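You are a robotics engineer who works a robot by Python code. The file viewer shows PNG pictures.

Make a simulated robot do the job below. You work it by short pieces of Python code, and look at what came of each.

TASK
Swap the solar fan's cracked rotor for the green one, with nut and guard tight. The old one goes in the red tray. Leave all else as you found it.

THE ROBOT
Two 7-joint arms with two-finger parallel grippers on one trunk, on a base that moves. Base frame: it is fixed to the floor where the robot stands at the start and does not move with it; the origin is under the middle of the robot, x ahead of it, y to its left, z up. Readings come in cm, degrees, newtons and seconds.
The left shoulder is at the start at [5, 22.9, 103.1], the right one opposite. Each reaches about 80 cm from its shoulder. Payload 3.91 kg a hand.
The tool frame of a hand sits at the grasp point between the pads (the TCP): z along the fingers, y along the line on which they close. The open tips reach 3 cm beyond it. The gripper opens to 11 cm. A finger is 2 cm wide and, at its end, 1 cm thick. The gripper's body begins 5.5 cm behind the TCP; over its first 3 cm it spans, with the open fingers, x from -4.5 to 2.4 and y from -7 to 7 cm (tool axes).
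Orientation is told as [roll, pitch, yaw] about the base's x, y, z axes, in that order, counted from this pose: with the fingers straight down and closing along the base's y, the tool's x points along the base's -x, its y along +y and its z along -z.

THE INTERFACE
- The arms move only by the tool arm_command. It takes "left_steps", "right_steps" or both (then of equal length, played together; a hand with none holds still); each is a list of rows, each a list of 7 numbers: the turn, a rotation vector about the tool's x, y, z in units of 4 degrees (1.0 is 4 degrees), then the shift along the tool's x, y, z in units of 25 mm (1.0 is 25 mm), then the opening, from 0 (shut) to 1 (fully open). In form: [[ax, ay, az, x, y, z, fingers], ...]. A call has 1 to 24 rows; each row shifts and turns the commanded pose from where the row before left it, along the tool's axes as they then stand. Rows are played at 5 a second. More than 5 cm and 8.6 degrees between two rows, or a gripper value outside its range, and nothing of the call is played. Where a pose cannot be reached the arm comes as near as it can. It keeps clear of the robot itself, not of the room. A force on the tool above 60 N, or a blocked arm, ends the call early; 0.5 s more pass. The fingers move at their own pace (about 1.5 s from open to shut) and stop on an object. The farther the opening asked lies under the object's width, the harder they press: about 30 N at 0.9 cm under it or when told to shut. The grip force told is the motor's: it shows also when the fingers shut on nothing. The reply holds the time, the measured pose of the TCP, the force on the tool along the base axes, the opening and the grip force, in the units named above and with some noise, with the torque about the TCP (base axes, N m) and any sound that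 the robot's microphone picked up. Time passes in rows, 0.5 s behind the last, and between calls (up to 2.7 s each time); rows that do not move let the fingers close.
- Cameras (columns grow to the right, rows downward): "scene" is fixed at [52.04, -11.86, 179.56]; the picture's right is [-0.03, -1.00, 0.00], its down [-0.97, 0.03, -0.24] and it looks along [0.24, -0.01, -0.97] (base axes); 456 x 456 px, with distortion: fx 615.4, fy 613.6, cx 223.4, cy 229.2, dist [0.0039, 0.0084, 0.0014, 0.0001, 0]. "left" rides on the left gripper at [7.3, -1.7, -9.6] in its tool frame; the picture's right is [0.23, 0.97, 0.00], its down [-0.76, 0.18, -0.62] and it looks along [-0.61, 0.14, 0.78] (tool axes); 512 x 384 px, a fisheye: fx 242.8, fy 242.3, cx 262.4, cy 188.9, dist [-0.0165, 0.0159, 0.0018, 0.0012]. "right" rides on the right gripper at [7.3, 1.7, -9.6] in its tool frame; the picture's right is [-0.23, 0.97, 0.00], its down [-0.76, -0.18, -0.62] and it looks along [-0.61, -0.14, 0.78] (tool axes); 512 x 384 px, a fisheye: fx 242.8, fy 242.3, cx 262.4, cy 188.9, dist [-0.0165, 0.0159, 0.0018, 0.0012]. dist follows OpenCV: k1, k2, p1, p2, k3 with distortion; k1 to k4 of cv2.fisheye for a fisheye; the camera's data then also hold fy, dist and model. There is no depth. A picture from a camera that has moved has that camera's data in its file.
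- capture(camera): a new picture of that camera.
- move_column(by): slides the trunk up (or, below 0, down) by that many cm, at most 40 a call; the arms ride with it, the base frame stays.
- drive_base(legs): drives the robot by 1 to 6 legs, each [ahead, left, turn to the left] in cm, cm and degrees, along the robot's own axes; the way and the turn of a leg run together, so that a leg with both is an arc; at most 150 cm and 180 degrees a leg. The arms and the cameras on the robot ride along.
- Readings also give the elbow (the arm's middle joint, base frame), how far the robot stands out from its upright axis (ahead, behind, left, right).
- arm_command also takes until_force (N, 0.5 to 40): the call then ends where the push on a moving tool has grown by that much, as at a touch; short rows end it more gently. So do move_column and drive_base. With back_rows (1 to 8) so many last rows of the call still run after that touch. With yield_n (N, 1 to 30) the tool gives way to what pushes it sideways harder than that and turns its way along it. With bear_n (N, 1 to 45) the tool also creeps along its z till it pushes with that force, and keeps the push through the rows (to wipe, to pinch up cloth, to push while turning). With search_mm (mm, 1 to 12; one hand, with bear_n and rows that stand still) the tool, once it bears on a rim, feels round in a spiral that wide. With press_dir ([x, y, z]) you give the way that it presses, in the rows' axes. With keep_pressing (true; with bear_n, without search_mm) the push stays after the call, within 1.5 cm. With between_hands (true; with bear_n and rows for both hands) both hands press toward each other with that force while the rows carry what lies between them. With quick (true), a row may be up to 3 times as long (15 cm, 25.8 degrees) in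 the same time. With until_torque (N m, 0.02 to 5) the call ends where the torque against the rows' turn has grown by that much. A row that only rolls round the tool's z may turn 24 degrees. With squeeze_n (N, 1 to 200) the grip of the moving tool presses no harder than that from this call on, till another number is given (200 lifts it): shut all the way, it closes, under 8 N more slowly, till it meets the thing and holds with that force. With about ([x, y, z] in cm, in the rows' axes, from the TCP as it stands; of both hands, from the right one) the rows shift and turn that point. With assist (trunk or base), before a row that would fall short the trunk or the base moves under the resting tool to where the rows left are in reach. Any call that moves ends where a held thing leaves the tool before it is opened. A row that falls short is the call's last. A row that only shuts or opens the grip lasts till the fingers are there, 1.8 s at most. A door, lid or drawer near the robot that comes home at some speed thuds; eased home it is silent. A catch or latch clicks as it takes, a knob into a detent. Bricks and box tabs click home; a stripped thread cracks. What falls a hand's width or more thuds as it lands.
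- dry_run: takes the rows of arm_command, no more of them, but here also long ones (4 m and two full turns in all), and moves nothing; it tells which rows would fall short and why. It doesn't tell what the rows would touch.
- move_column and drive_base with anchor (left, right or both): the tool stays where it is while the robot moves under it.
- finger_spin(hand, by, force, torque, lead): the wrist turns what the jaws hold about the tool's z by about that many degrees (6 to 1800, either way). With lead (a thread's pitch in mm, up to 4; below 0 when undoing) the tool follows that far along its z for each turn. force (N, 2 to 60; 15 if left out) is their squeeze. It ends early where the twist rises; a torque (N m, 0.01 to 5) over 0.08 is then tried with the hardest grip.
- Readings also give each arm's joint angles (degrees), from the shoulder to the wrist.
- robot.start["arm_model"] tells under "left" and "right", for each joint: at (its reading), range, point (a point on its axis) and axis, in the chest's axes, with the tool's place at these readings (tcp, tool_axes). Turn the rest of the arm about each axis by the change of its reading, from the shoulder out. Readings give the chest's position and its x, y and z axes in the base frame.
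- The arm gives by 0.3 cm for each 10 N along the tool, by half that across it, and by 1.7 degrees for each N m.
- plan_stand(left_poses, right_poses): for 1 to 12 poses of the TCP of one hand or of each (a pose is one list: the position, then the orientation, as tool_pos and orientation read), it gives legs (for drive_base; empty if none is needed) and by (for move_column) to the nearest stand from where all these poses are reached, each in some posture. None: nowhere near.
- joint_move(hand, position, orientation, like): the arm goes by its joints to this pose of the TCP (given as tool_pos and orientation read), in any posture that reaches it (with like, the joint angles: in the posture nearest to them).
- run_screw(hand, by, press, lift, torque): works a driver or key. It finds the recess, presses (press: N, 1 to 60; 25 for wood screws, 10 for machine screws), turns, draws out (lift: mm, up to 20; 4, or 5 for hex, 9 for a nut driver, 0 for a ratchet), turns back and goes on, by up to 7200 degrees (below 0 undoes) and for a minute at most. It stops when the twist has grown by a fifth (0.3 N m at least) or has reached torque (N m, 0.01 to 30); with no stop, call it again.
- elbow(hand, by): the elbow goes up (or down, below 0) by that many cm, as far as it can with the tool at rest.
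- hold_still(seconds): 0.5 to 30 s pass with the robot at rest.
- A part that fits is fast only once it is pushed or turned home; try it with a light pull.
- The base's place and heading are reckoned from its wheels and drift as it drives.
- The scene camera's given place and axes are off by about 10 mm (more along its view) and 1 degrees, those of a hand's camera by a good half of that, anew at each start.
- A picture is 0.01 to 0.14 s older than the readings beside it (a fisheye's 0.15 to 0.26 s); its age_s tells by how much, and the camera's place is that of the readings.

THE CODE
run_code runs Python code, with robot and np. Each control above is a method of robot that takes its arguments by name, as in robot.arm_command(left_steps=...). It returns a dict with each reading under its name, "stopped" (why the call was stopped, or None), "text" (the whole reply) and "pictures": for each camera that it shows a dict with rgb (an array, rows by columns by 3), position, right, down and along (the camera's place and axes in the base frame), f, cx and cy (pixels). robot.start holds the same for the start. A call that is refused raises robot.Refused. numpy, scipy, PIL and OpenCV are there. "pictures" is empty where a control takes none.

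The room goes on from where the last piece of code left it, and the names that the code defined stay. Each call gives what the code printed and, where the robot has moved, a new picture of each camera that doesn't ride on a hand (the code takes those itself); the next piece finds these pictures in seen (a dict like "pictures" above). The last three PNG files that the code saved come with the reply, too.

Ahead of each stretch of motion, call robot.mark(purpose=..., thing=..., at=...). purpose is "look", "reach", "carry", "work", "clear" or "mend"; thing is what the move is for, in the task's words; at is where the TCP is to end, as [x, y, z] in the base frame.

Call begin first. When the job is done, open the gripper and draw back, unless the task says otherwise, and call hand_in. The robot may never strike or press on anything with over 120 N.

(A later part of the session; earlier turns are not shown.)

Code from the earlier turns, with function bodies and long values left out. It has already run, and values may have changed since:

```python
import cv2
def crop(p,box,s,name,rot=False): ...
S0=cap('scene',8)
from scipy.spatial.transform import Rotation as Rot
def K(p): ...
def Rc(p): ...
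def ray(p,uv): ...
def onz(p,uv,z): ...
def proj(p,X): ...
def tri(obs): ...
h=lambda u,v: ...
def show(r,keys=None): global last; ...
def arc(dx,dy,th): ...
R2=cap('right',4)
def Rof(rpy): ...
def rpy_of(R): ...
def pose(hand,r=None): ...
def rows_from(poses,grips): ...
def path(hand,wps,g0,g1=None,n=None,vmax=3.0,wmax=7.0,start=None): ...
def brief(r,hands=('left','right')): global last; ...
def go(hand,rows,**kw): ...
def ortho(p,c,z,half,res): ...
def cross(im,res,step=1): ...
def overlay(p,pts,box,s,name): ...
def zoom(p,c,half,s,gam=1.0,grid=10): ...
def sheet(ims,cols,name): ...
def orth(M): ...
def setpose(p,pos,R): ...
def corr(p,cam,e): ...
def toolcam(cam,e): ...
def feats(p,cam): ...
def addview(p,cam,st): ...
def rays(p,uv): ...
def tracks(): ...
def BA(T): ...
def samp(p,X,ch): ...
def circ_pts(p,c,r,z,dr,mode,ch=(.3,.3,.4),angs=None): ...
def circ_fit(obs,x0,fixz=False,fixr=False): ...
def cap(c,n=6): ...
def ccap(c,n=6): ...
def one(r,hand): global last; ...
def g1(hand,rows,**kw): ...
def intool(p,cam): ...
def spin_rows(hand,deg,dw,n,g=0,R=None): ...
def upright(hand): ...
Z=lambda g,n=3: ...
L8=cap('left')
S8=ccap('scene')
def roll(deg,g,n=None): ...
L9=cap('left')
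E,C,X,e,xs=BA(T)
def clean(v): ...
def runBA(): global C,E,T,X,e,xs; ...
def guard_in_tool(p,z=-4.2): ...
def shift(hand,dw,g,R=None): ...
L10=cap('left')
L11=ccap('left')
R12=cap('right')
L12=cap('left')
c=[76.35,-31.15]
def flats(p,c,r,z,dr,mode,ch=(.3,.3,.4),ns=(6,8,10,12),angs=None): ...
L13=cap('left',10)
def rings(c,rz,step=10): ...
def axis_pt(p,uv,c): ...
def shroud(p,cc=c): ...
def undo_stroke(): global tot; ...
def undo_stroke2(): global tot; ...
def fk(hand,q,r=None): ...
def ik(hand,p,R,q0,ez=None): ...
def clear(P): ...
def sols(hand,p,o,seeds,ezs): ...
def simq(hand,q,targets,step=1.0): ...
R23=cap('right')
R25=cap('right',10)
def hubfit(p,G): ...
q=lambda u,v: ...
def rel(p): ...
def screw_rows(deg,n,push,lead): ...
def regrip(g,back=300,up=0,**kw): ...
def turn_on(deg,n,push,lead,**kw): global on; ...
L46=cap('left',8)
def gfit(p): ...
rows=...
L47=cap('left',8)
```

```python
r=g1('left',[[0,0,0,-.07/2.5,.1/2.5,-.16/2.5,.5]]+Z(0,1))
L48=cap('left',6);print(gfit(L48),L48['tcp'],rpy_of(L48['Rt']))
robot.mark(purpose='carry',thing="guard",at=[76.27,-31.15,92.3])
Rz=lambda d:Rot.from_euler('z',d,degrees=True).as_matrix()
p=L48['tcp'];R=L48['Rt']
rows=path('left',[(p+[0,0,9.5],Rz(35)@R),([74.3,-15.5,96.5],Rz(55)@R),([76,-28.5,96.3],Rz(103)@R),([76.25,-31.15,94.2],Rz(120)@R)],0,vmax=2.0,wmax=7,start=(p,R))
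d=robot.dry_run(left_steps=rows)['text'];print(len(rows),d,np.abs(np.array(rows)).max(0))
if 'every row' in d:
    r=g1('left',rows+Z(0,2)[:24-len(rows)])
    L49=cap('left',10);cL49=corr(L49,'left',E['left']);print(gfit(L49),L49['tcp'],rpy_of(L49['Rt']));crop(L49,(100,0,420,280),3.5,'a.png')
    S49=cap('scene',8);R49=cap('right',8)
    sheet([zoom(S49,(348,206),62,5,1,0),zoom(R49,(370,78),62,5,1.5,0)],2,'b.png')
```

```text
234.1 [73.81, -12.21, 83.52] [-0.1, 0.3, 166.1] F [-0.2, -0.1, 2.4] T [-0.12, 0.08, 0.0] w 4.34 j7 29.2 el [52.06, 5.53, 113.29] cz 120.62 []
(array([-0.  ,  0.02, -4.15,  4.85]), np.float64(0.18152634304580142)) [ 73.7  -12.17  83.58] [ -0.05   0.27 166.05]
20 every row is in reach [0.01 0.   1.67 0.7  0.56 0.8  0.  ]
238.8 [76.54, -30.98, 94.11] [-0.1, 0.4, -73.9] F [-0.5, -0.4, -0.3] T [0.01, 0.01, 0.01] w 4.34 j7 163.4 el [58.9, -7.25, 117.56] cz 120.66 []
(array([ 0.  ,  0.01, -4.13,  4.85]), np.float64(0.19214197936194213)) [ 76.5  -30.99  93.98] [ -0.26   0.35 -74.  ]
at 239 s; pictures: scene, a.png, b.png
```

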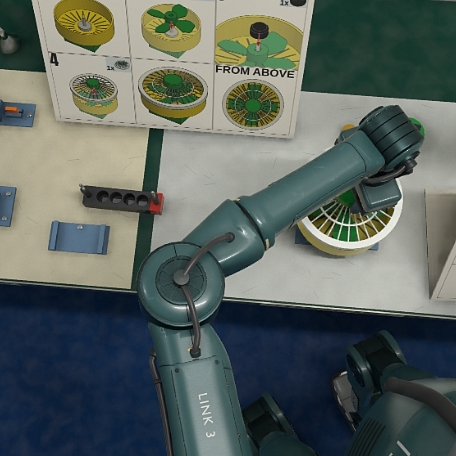

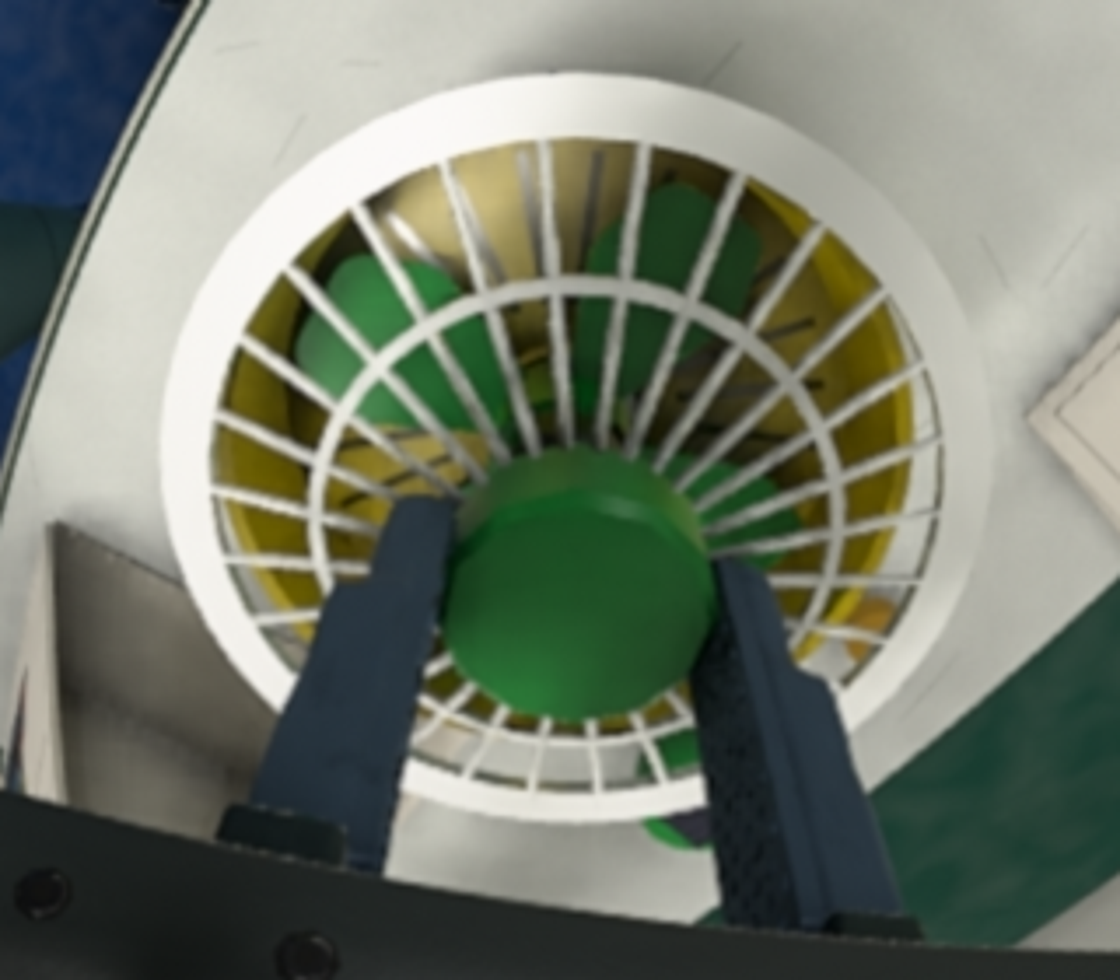

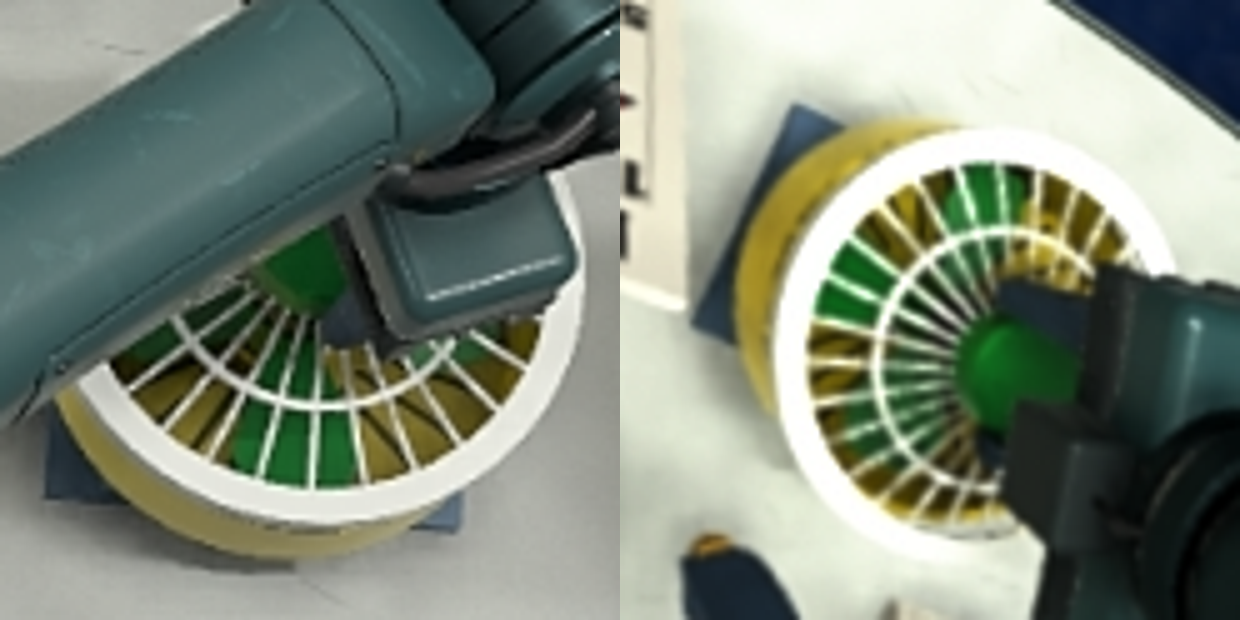

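```python
rows=shift('left',[-.14,-.12,-.15],0)+shift('left',[-.08,-.06,-.25],0)
for d in [.2]+[.14]*13: rows+=shift('left',[0,0,-d],0)
r=g1('left',rows,until_force=4)
L50=cap('left',10);print(gfit(L50),L50['tcp'],rpy_of(L50['Rt']))
S50=cap('scene',8);R50=cap('right',8)
sheet([zoom(S8,(348,206),62,5,1,0),zoom(S50,(348,206),62,5,1,0),zoom(R50,(370,78),62,5,1.5,0)],3,'b.png')
sheet([zoom(p,(262,130),125,3,.8,0) for p in [L8,L50]],2,'a.png')
```

```text
242.3 [76.25, -31.25, 92.24] [0.0, 0.4, -73.9] F [-0.2, -0.8, -0.2] T [-0.02, -0.06, 0.0] w 4.34 j7 163.8 el [58.65, -7.44, 116.5] cz 120.65 ["stopped in row 15 (left hand): the force on the tool changed by as much as was asked; the commanded pose now lies on the row's line, as far along as the tool got"]
(array([ 0.  ,  0.02, -4.14,  4.85]), np.float64(0.18358805171211837)) [ 76.19 -31.27  92.23] [ -0.07   0.31 -74.04]
at 242 s; pictures: scene, b.png, a.png
```

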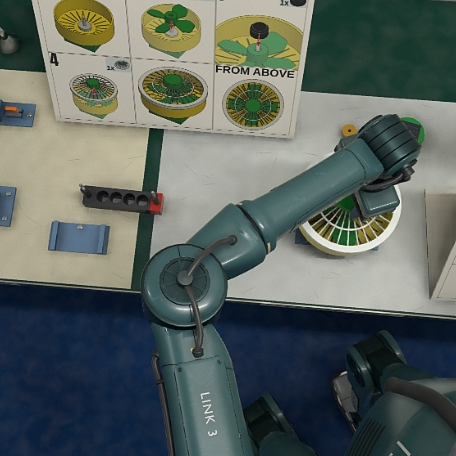

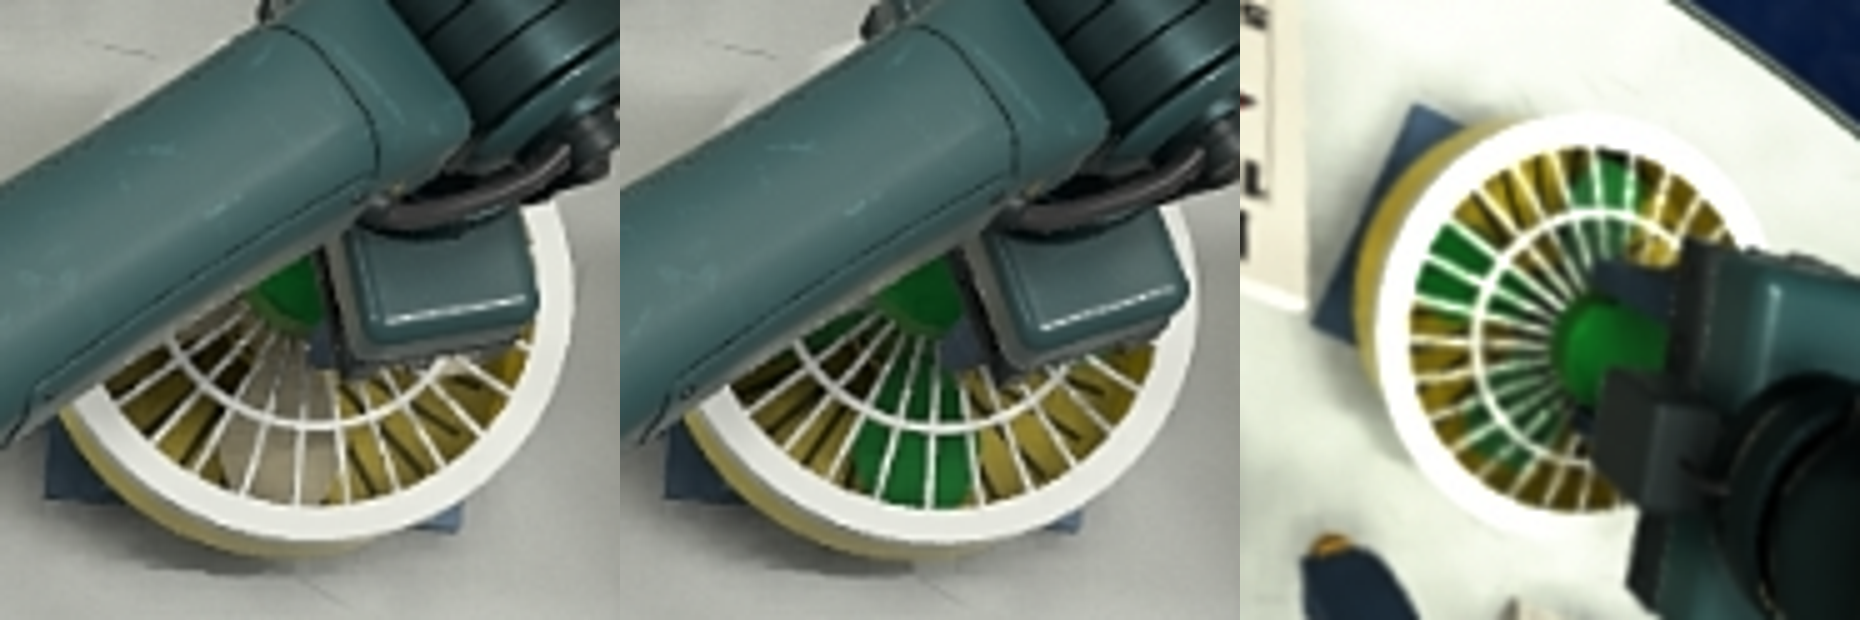

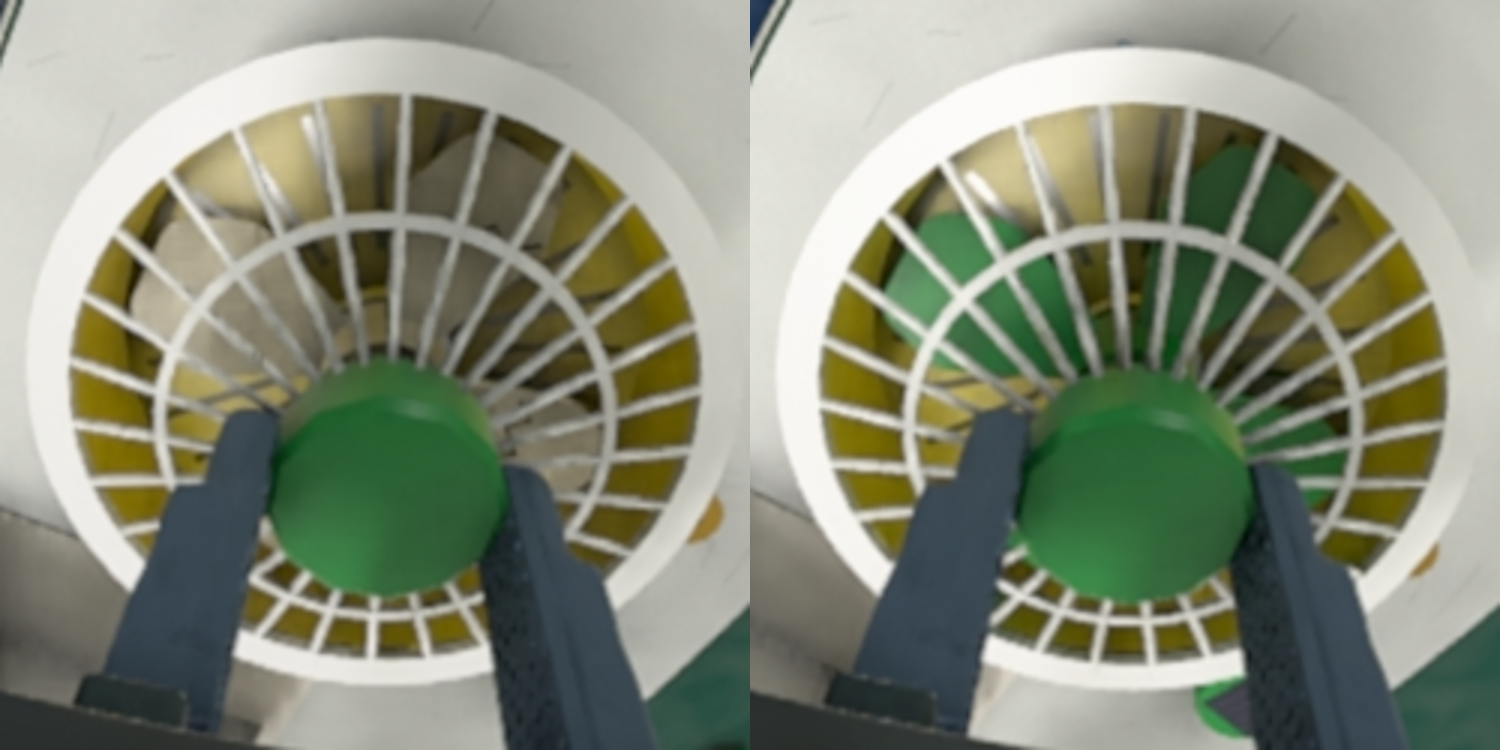

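```python
robot.mark(purpose='work',thing="guard",at=[76.25,-31.2,91.85])
on=0
for k,(deg,n) in enumerate([(100,11),(110,12),(90,16)]):
    F=np.array(last['left_wrist_force'])
    r=turn_on(deg,n,float(np.clip((4-F[2])*.03,-.15,.15)),.4,until_torque=.2)
    if r['stopped']:break
L51=cap('left',8);print(gfit(L51),L51['tcp'],rpy_of(L51['Rt']))
S51=cap('scene',8);R51=cap('right',8)
sheet([zoom(S0,(348,206),62,5,1,0),zoom(S51,(348,206),62,5,1,0),zoom(R51,(370,78),62,5,1.5,0)],3,'b.png')
```

```text
244.8 [76.18, -31.21, 92.34] [-0.2, 0.0, -173.8] F [-2.1, 1.3, 2.7] T [0.06, -0.26, 0.03] w 4.34 j7 64.1 el [59.16, -7.42, 117.07] cz 120.66 []
on 100
247.6 [76.32, -31.12, 92.07] [0.2, 0.1, 76.2] F [-1.0, 1.5, 2.9] T [-0.07, -0.24, 0.05] w 4.34 j7 -46.5 el [59.05, -7.35, 117.31] cz 120.66 []
on 210
249.9 [76.33, -31.13, 91.92] [0.0, 0.2, 29.7] F [-0.4, 0.5, -0.3] T [-0.01, -0.06, -0.28] w 4.34 j7 -92.7 el [58.89, -7.15, 117.74] cz 120.65 ['stopped in row 10 (left hand): the torque grew by the amount asked; the commanded pose is now the measured one']
on 256
(array([-0.01,  0.02, -4.17,  4.85]), np.float64(0.17901831502079657)) [ 76.28 -31.19  92.02] [-0.    0.12 29.7 ]
at 250 s; pictures: scene, b.png
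```

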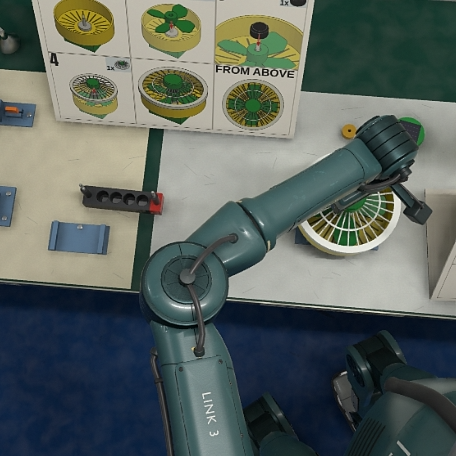

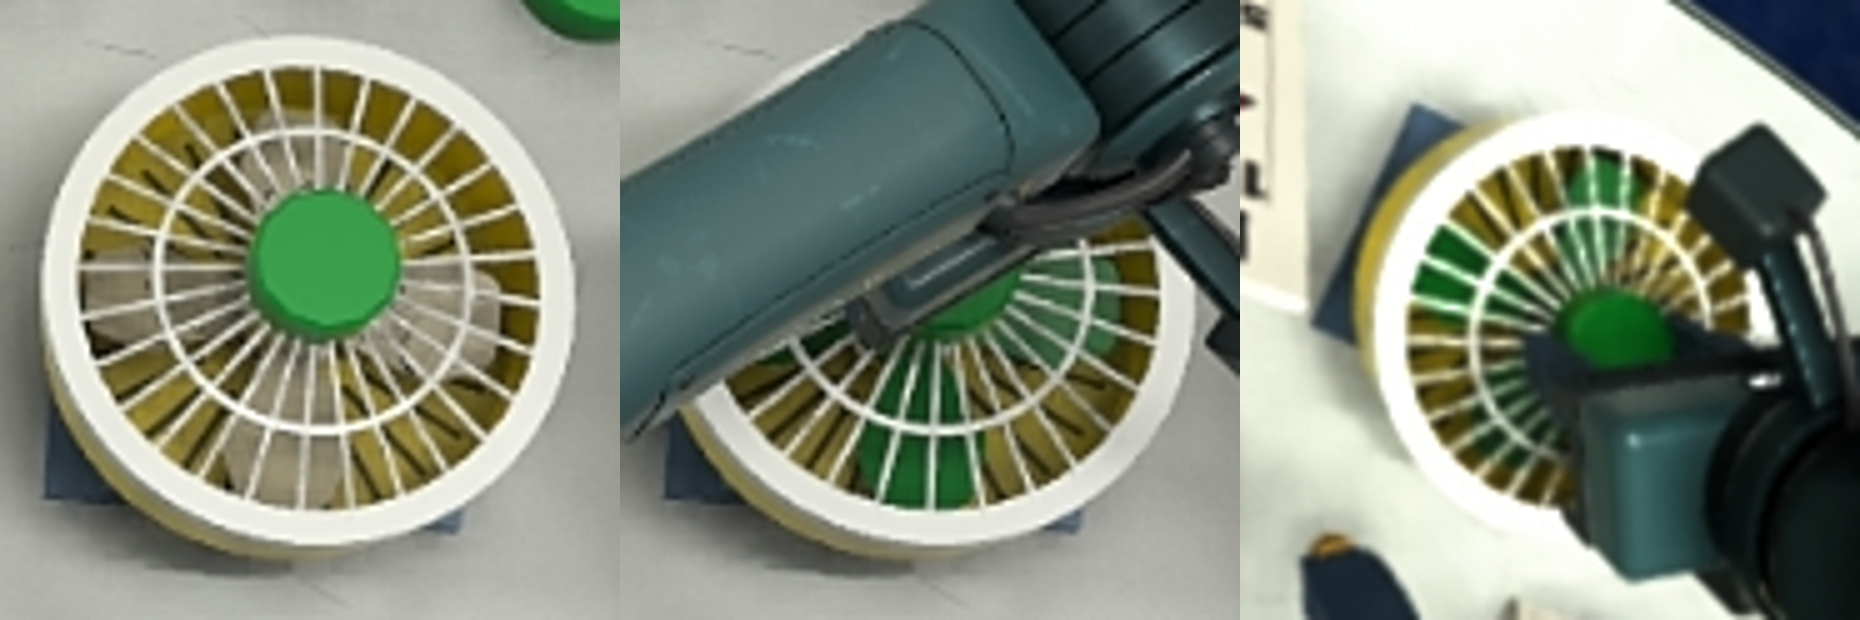

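```python
j=last['left_joint angles'][6]
r=g1('left',[[0,0,.4,0,0,.01/2.5,0]]*4,until_torque=1.0)
if not r['stopped'] and r['left_torque'][2]<.6:
    r=g1('left',[[0,0,.35,0,0,.0016/2.5,0]]*24,until_torque=.2)
on+=j-last['left_joint angles'][6];print(on)
L52=cap('left',8);print(gfit(L52),L52['tcp'],rpy_of(L52['Rt']))
S52=cap('scene',8)
sheet([zoom(S51,(348,206),62,5,1,0),zoom(S52,(348,206),62,5,1,0)],2,'b.png')
sheet([zoom(p,(262,130),125,3,.8,0) for p in [L51,L52]],2,'a.png')
```

```text
250.9 [76.34, -31.13, 91.91] [0.1, 0.1, 24.3] F [-1.8, 0.9, 2.4] T [0.02, 0.03, 0.47] w 4.34 j7 -98.0 el [58.89, -7.15, 117.74] cz 120.66 []
252.9 [76.35, -31.14, 91.91] [0.0, 0.1, 15.1] F [-0.7, -0.1, 0.4] T [-0.02, 0.02, 0.41] w 4.34 j7 -107.4 el [59.31, -7.48, 117.52] cz 120.66 ['stopped in row 8 (left hand): the torque grew by the amount asked; the commanded pose is now the measured one']
271.2
(array([-0.01,  0.02, -4.18,  4.85]), np.float64(0.18782629202060874)) [ 76.41 -31.1   91.96] [-0.01  0.18 15.03]
at 253 s; pictures: scene, b.png, a.png
```

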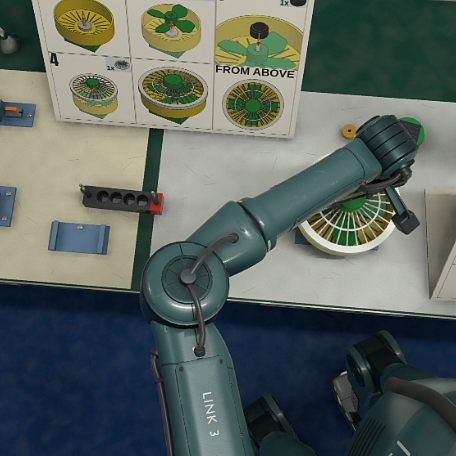

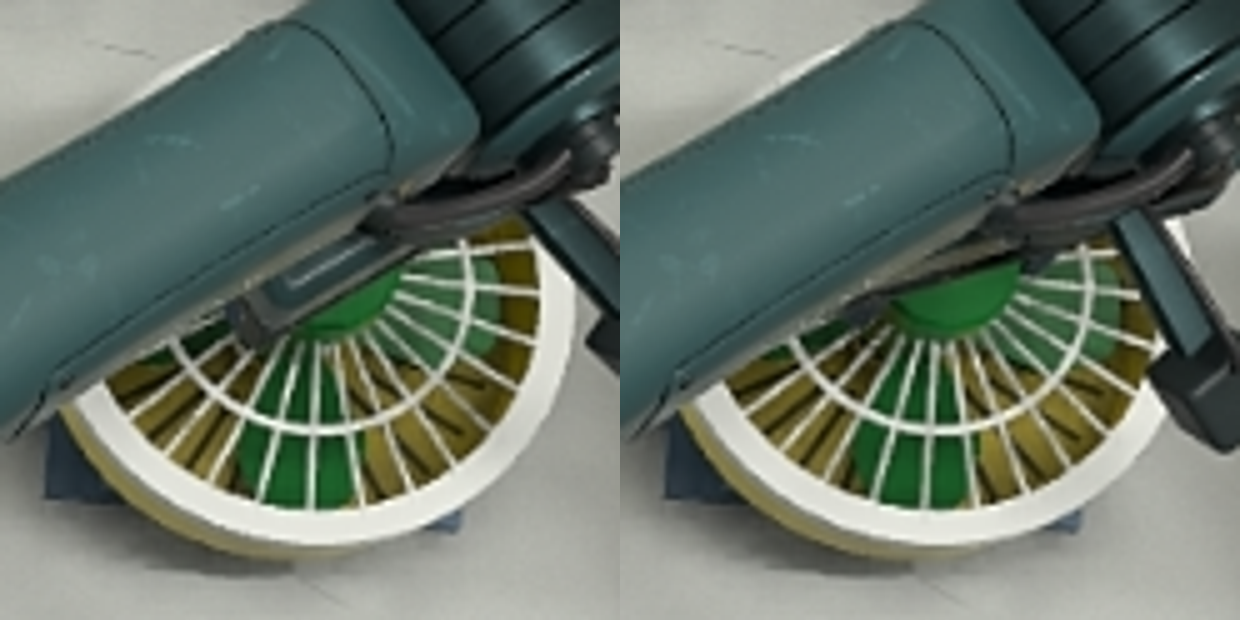

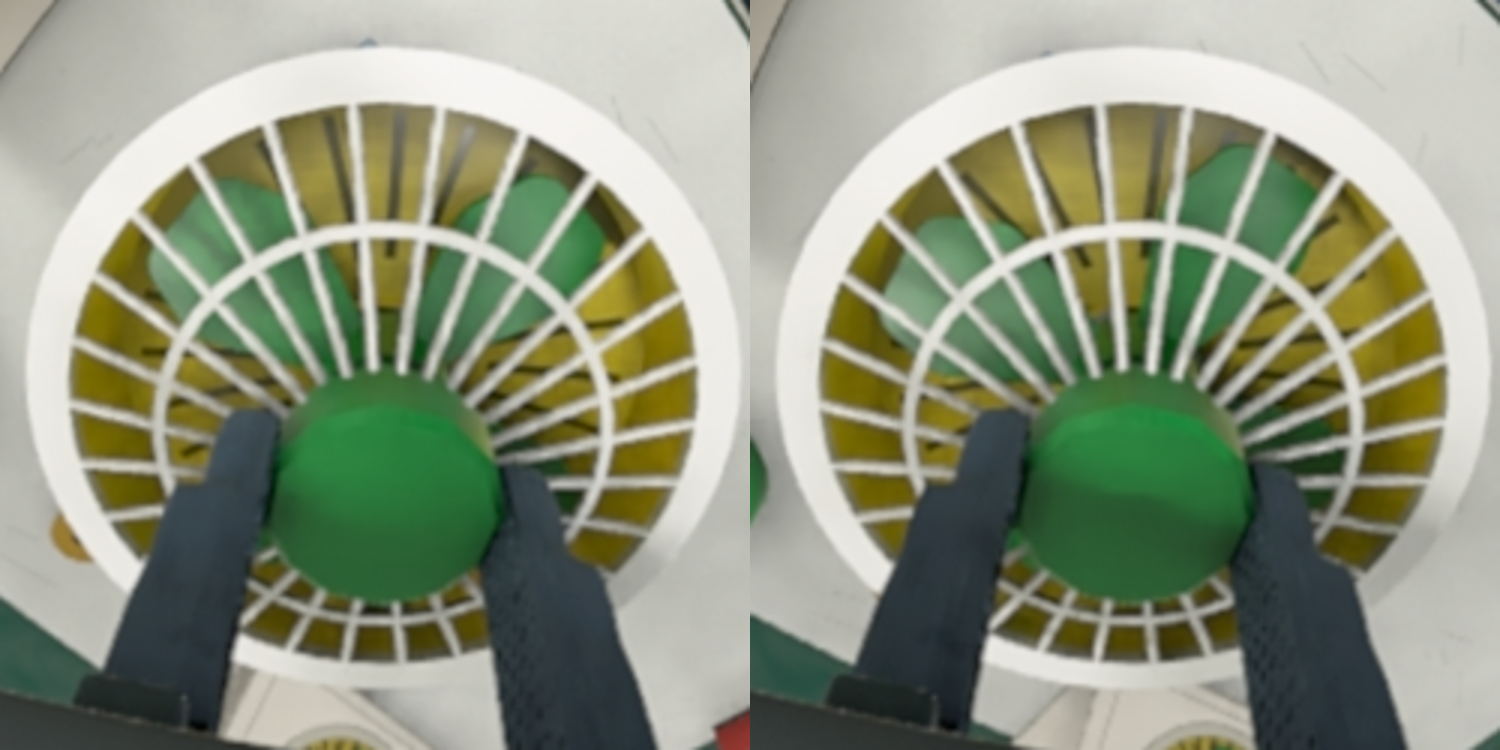

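```python
r=g1('left',shift('left',[0,0,.1],0)*2+Z(0,3))
L53=cap('left',6);print(gfit(L53),L53['tcp'])
```

```text
254.0 [76.35, -31.14, 91.91] [0.0, 0.1, 15.1] F [-0.6, -0.2, -6.8] T [-0.02, -0.03, 0.3] w 4.34 j7 -107.3 el [59.2, -7.32, 117.58] cz 120.65 []
(array([-0.01,  0.01, -4.17,  4.85]), np.float64(0.17164459317591604)) [ 76.41 -31.1   91.97]
at 254 s; pictures: scene
```

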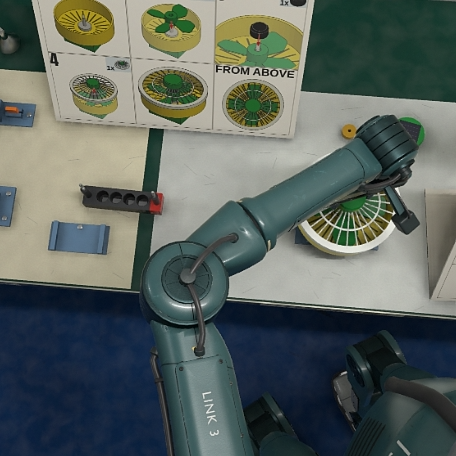

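```python
robot.mark(purpose='clear',thing="guard",at=[60,-12,112])
r=g1('left',Z(.6,1))
p,R=pose('left')
rows=path('left',[(p+[-.5,.5,7],R),([60,-12,112],[0,0,27])],.6,1,vmax=3)
d=robot.dry_run(left_steps=rows)['text'];print(d)
if 'every row' in d: r=g1('left',rows+Z(1,1))
S54=cap('scene',8);R54=cap('right',6);L54=cap('left',6)
sheet([cv2.resize(p['rgb'],None,fx=2,fy=2,interpolation=cv2.INTER_CUBIC) for p in [S0,S54]],2,'a.png')
sheet([cv2.resize(p['rgb'][:240],None,fx=2,fy=2,interpolation=cv2.INTER_CUBIC) for p in [R2,R54]],1,'b.png');crop(L54,(0,0,512,384),2,'c.png')
cS54=setpose(S54,C[0]['position'],Rc(C[0]))
for p in [C[0],cS54,corr(L54,'left',E['left']),C[3]]: print(circ_fit([(p,circ_pts(p,c,4.85,87.7,.5,'ridge'))],[*c,87.7,4.85],fixr=True))
```

```text
255.2 [76.36, -31.15, 91.92] [0.0, 0.1, 15.1] F [0.0, -0.6, 0.1] T [-0.01, 0.03, 0.02] w 6.63 j7 -107.4 el [58.95, -7.5, 117.62] cz 120.66 []
every row is in reach
258.6 [59.99, -12.15, 112.2] [0.0, -0.3, 27.2] F [-0.8, -0.2, -0.2] T [0.01, -0.01, -0.02] w 11.0 j7 -92.7 el [43.51, 12.93, 127.43] cz 120.6 []
(array([ 76.36, -31.08,  87.24,   4.85]), np.float64(0.05360458627581503))
(array([ 76.36, -31.09,  87.23,   4.85]), np.float64(0.04926608631291041))
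(array([ 76.53, -31.28,  87.25,   4.85]), np.float64(0.08551947906739499))
(array([ 76.45, -31.19,  87.29,   4.85]), np.float64(0.08560938286918182))
at 259 s; pictures: scene, a.png, b.png, c.png
```

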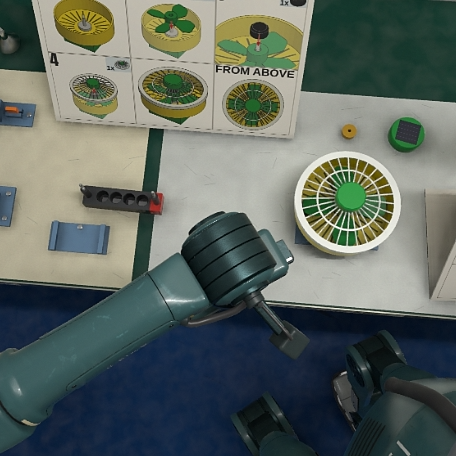

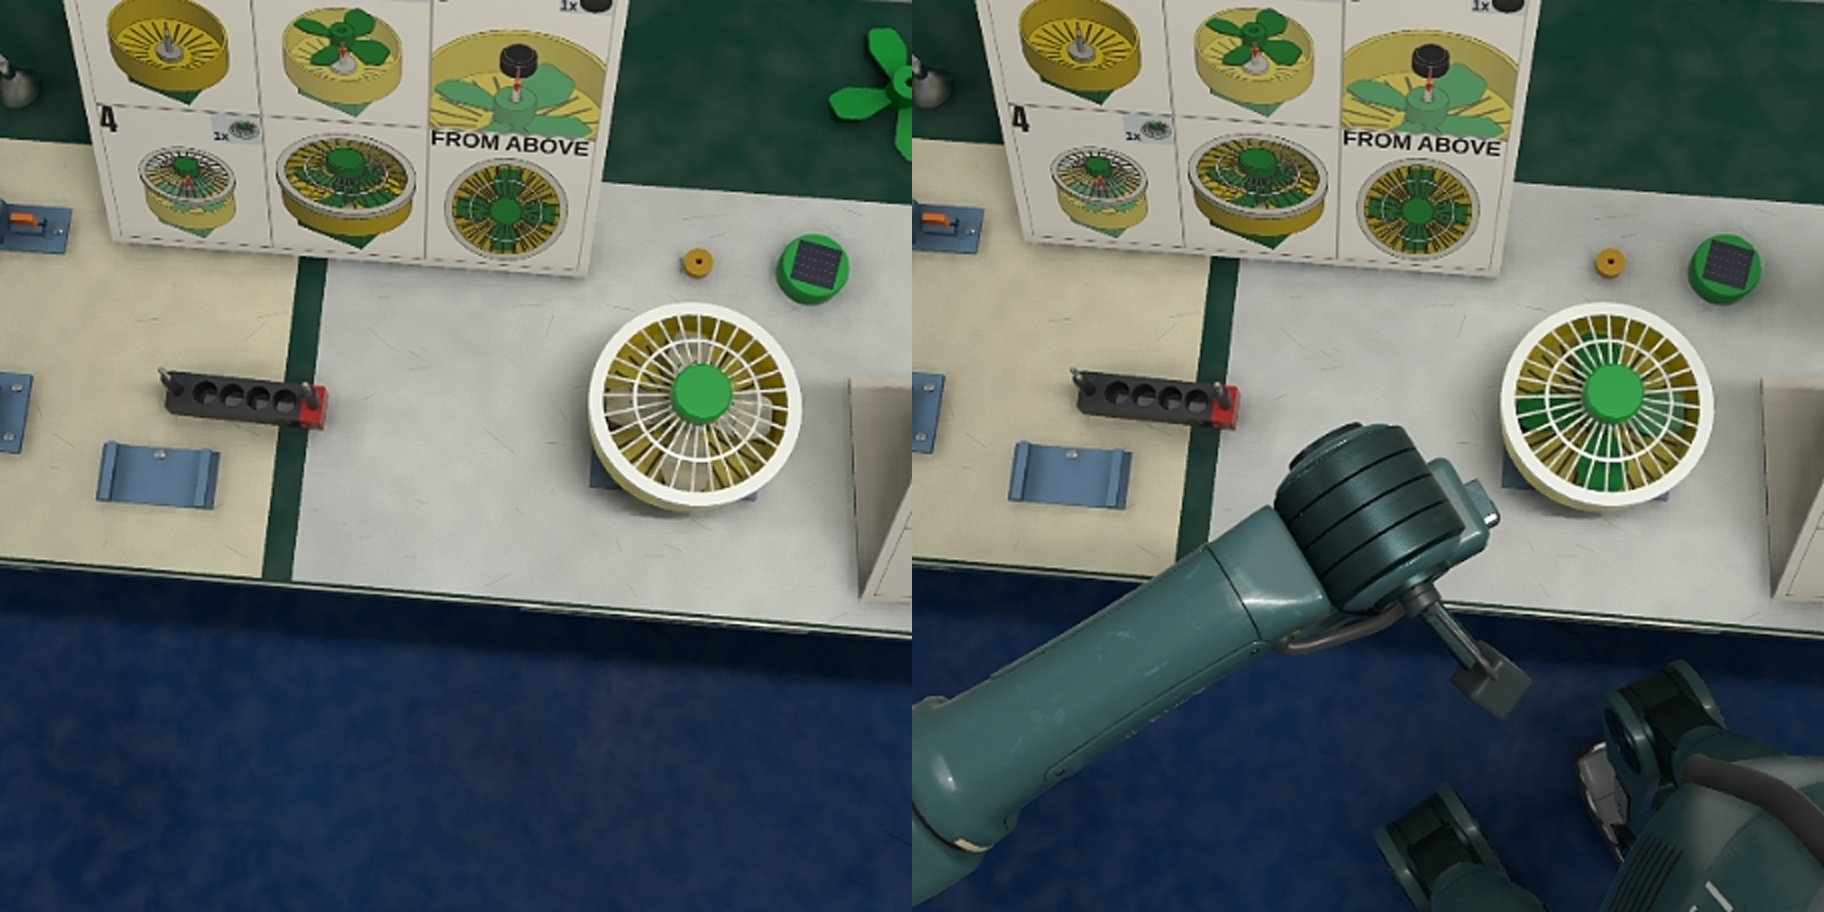

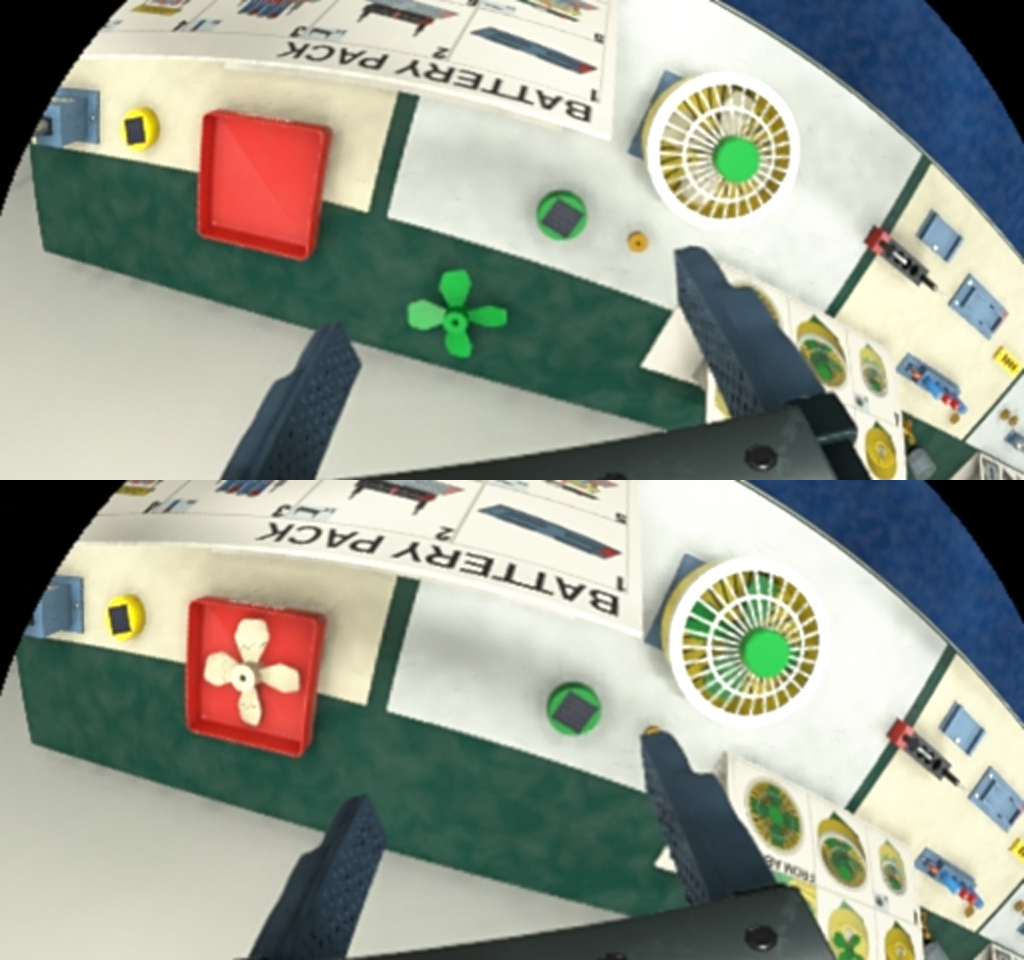

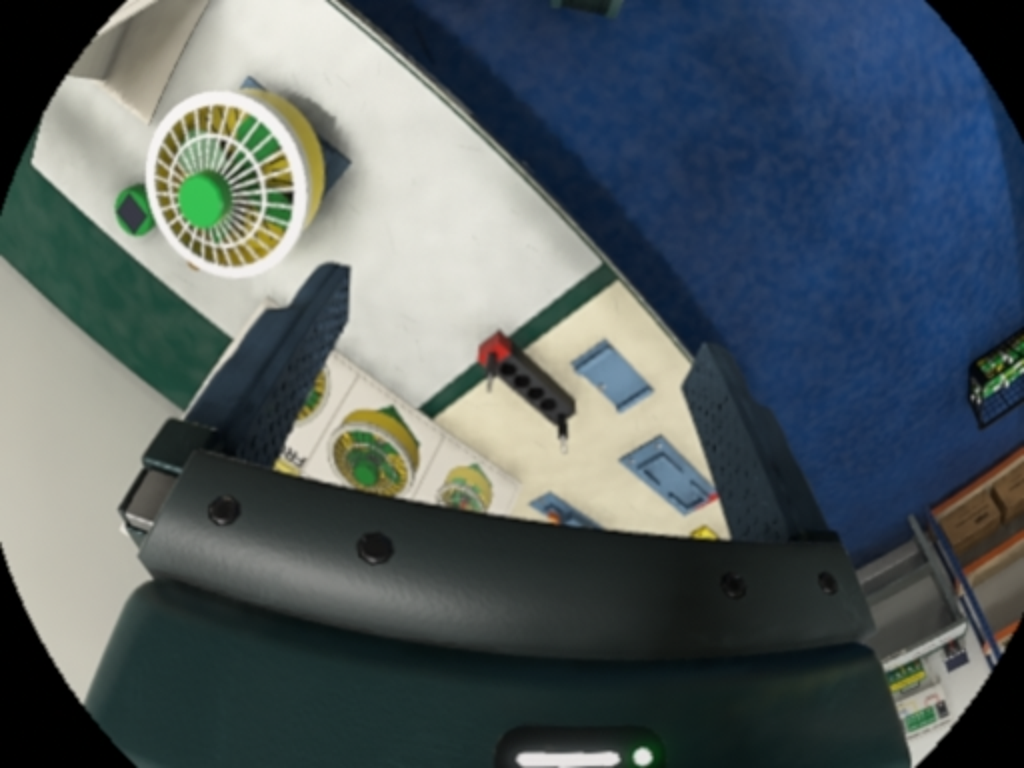

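Request:
hand_in()

```text
Handed in.
```

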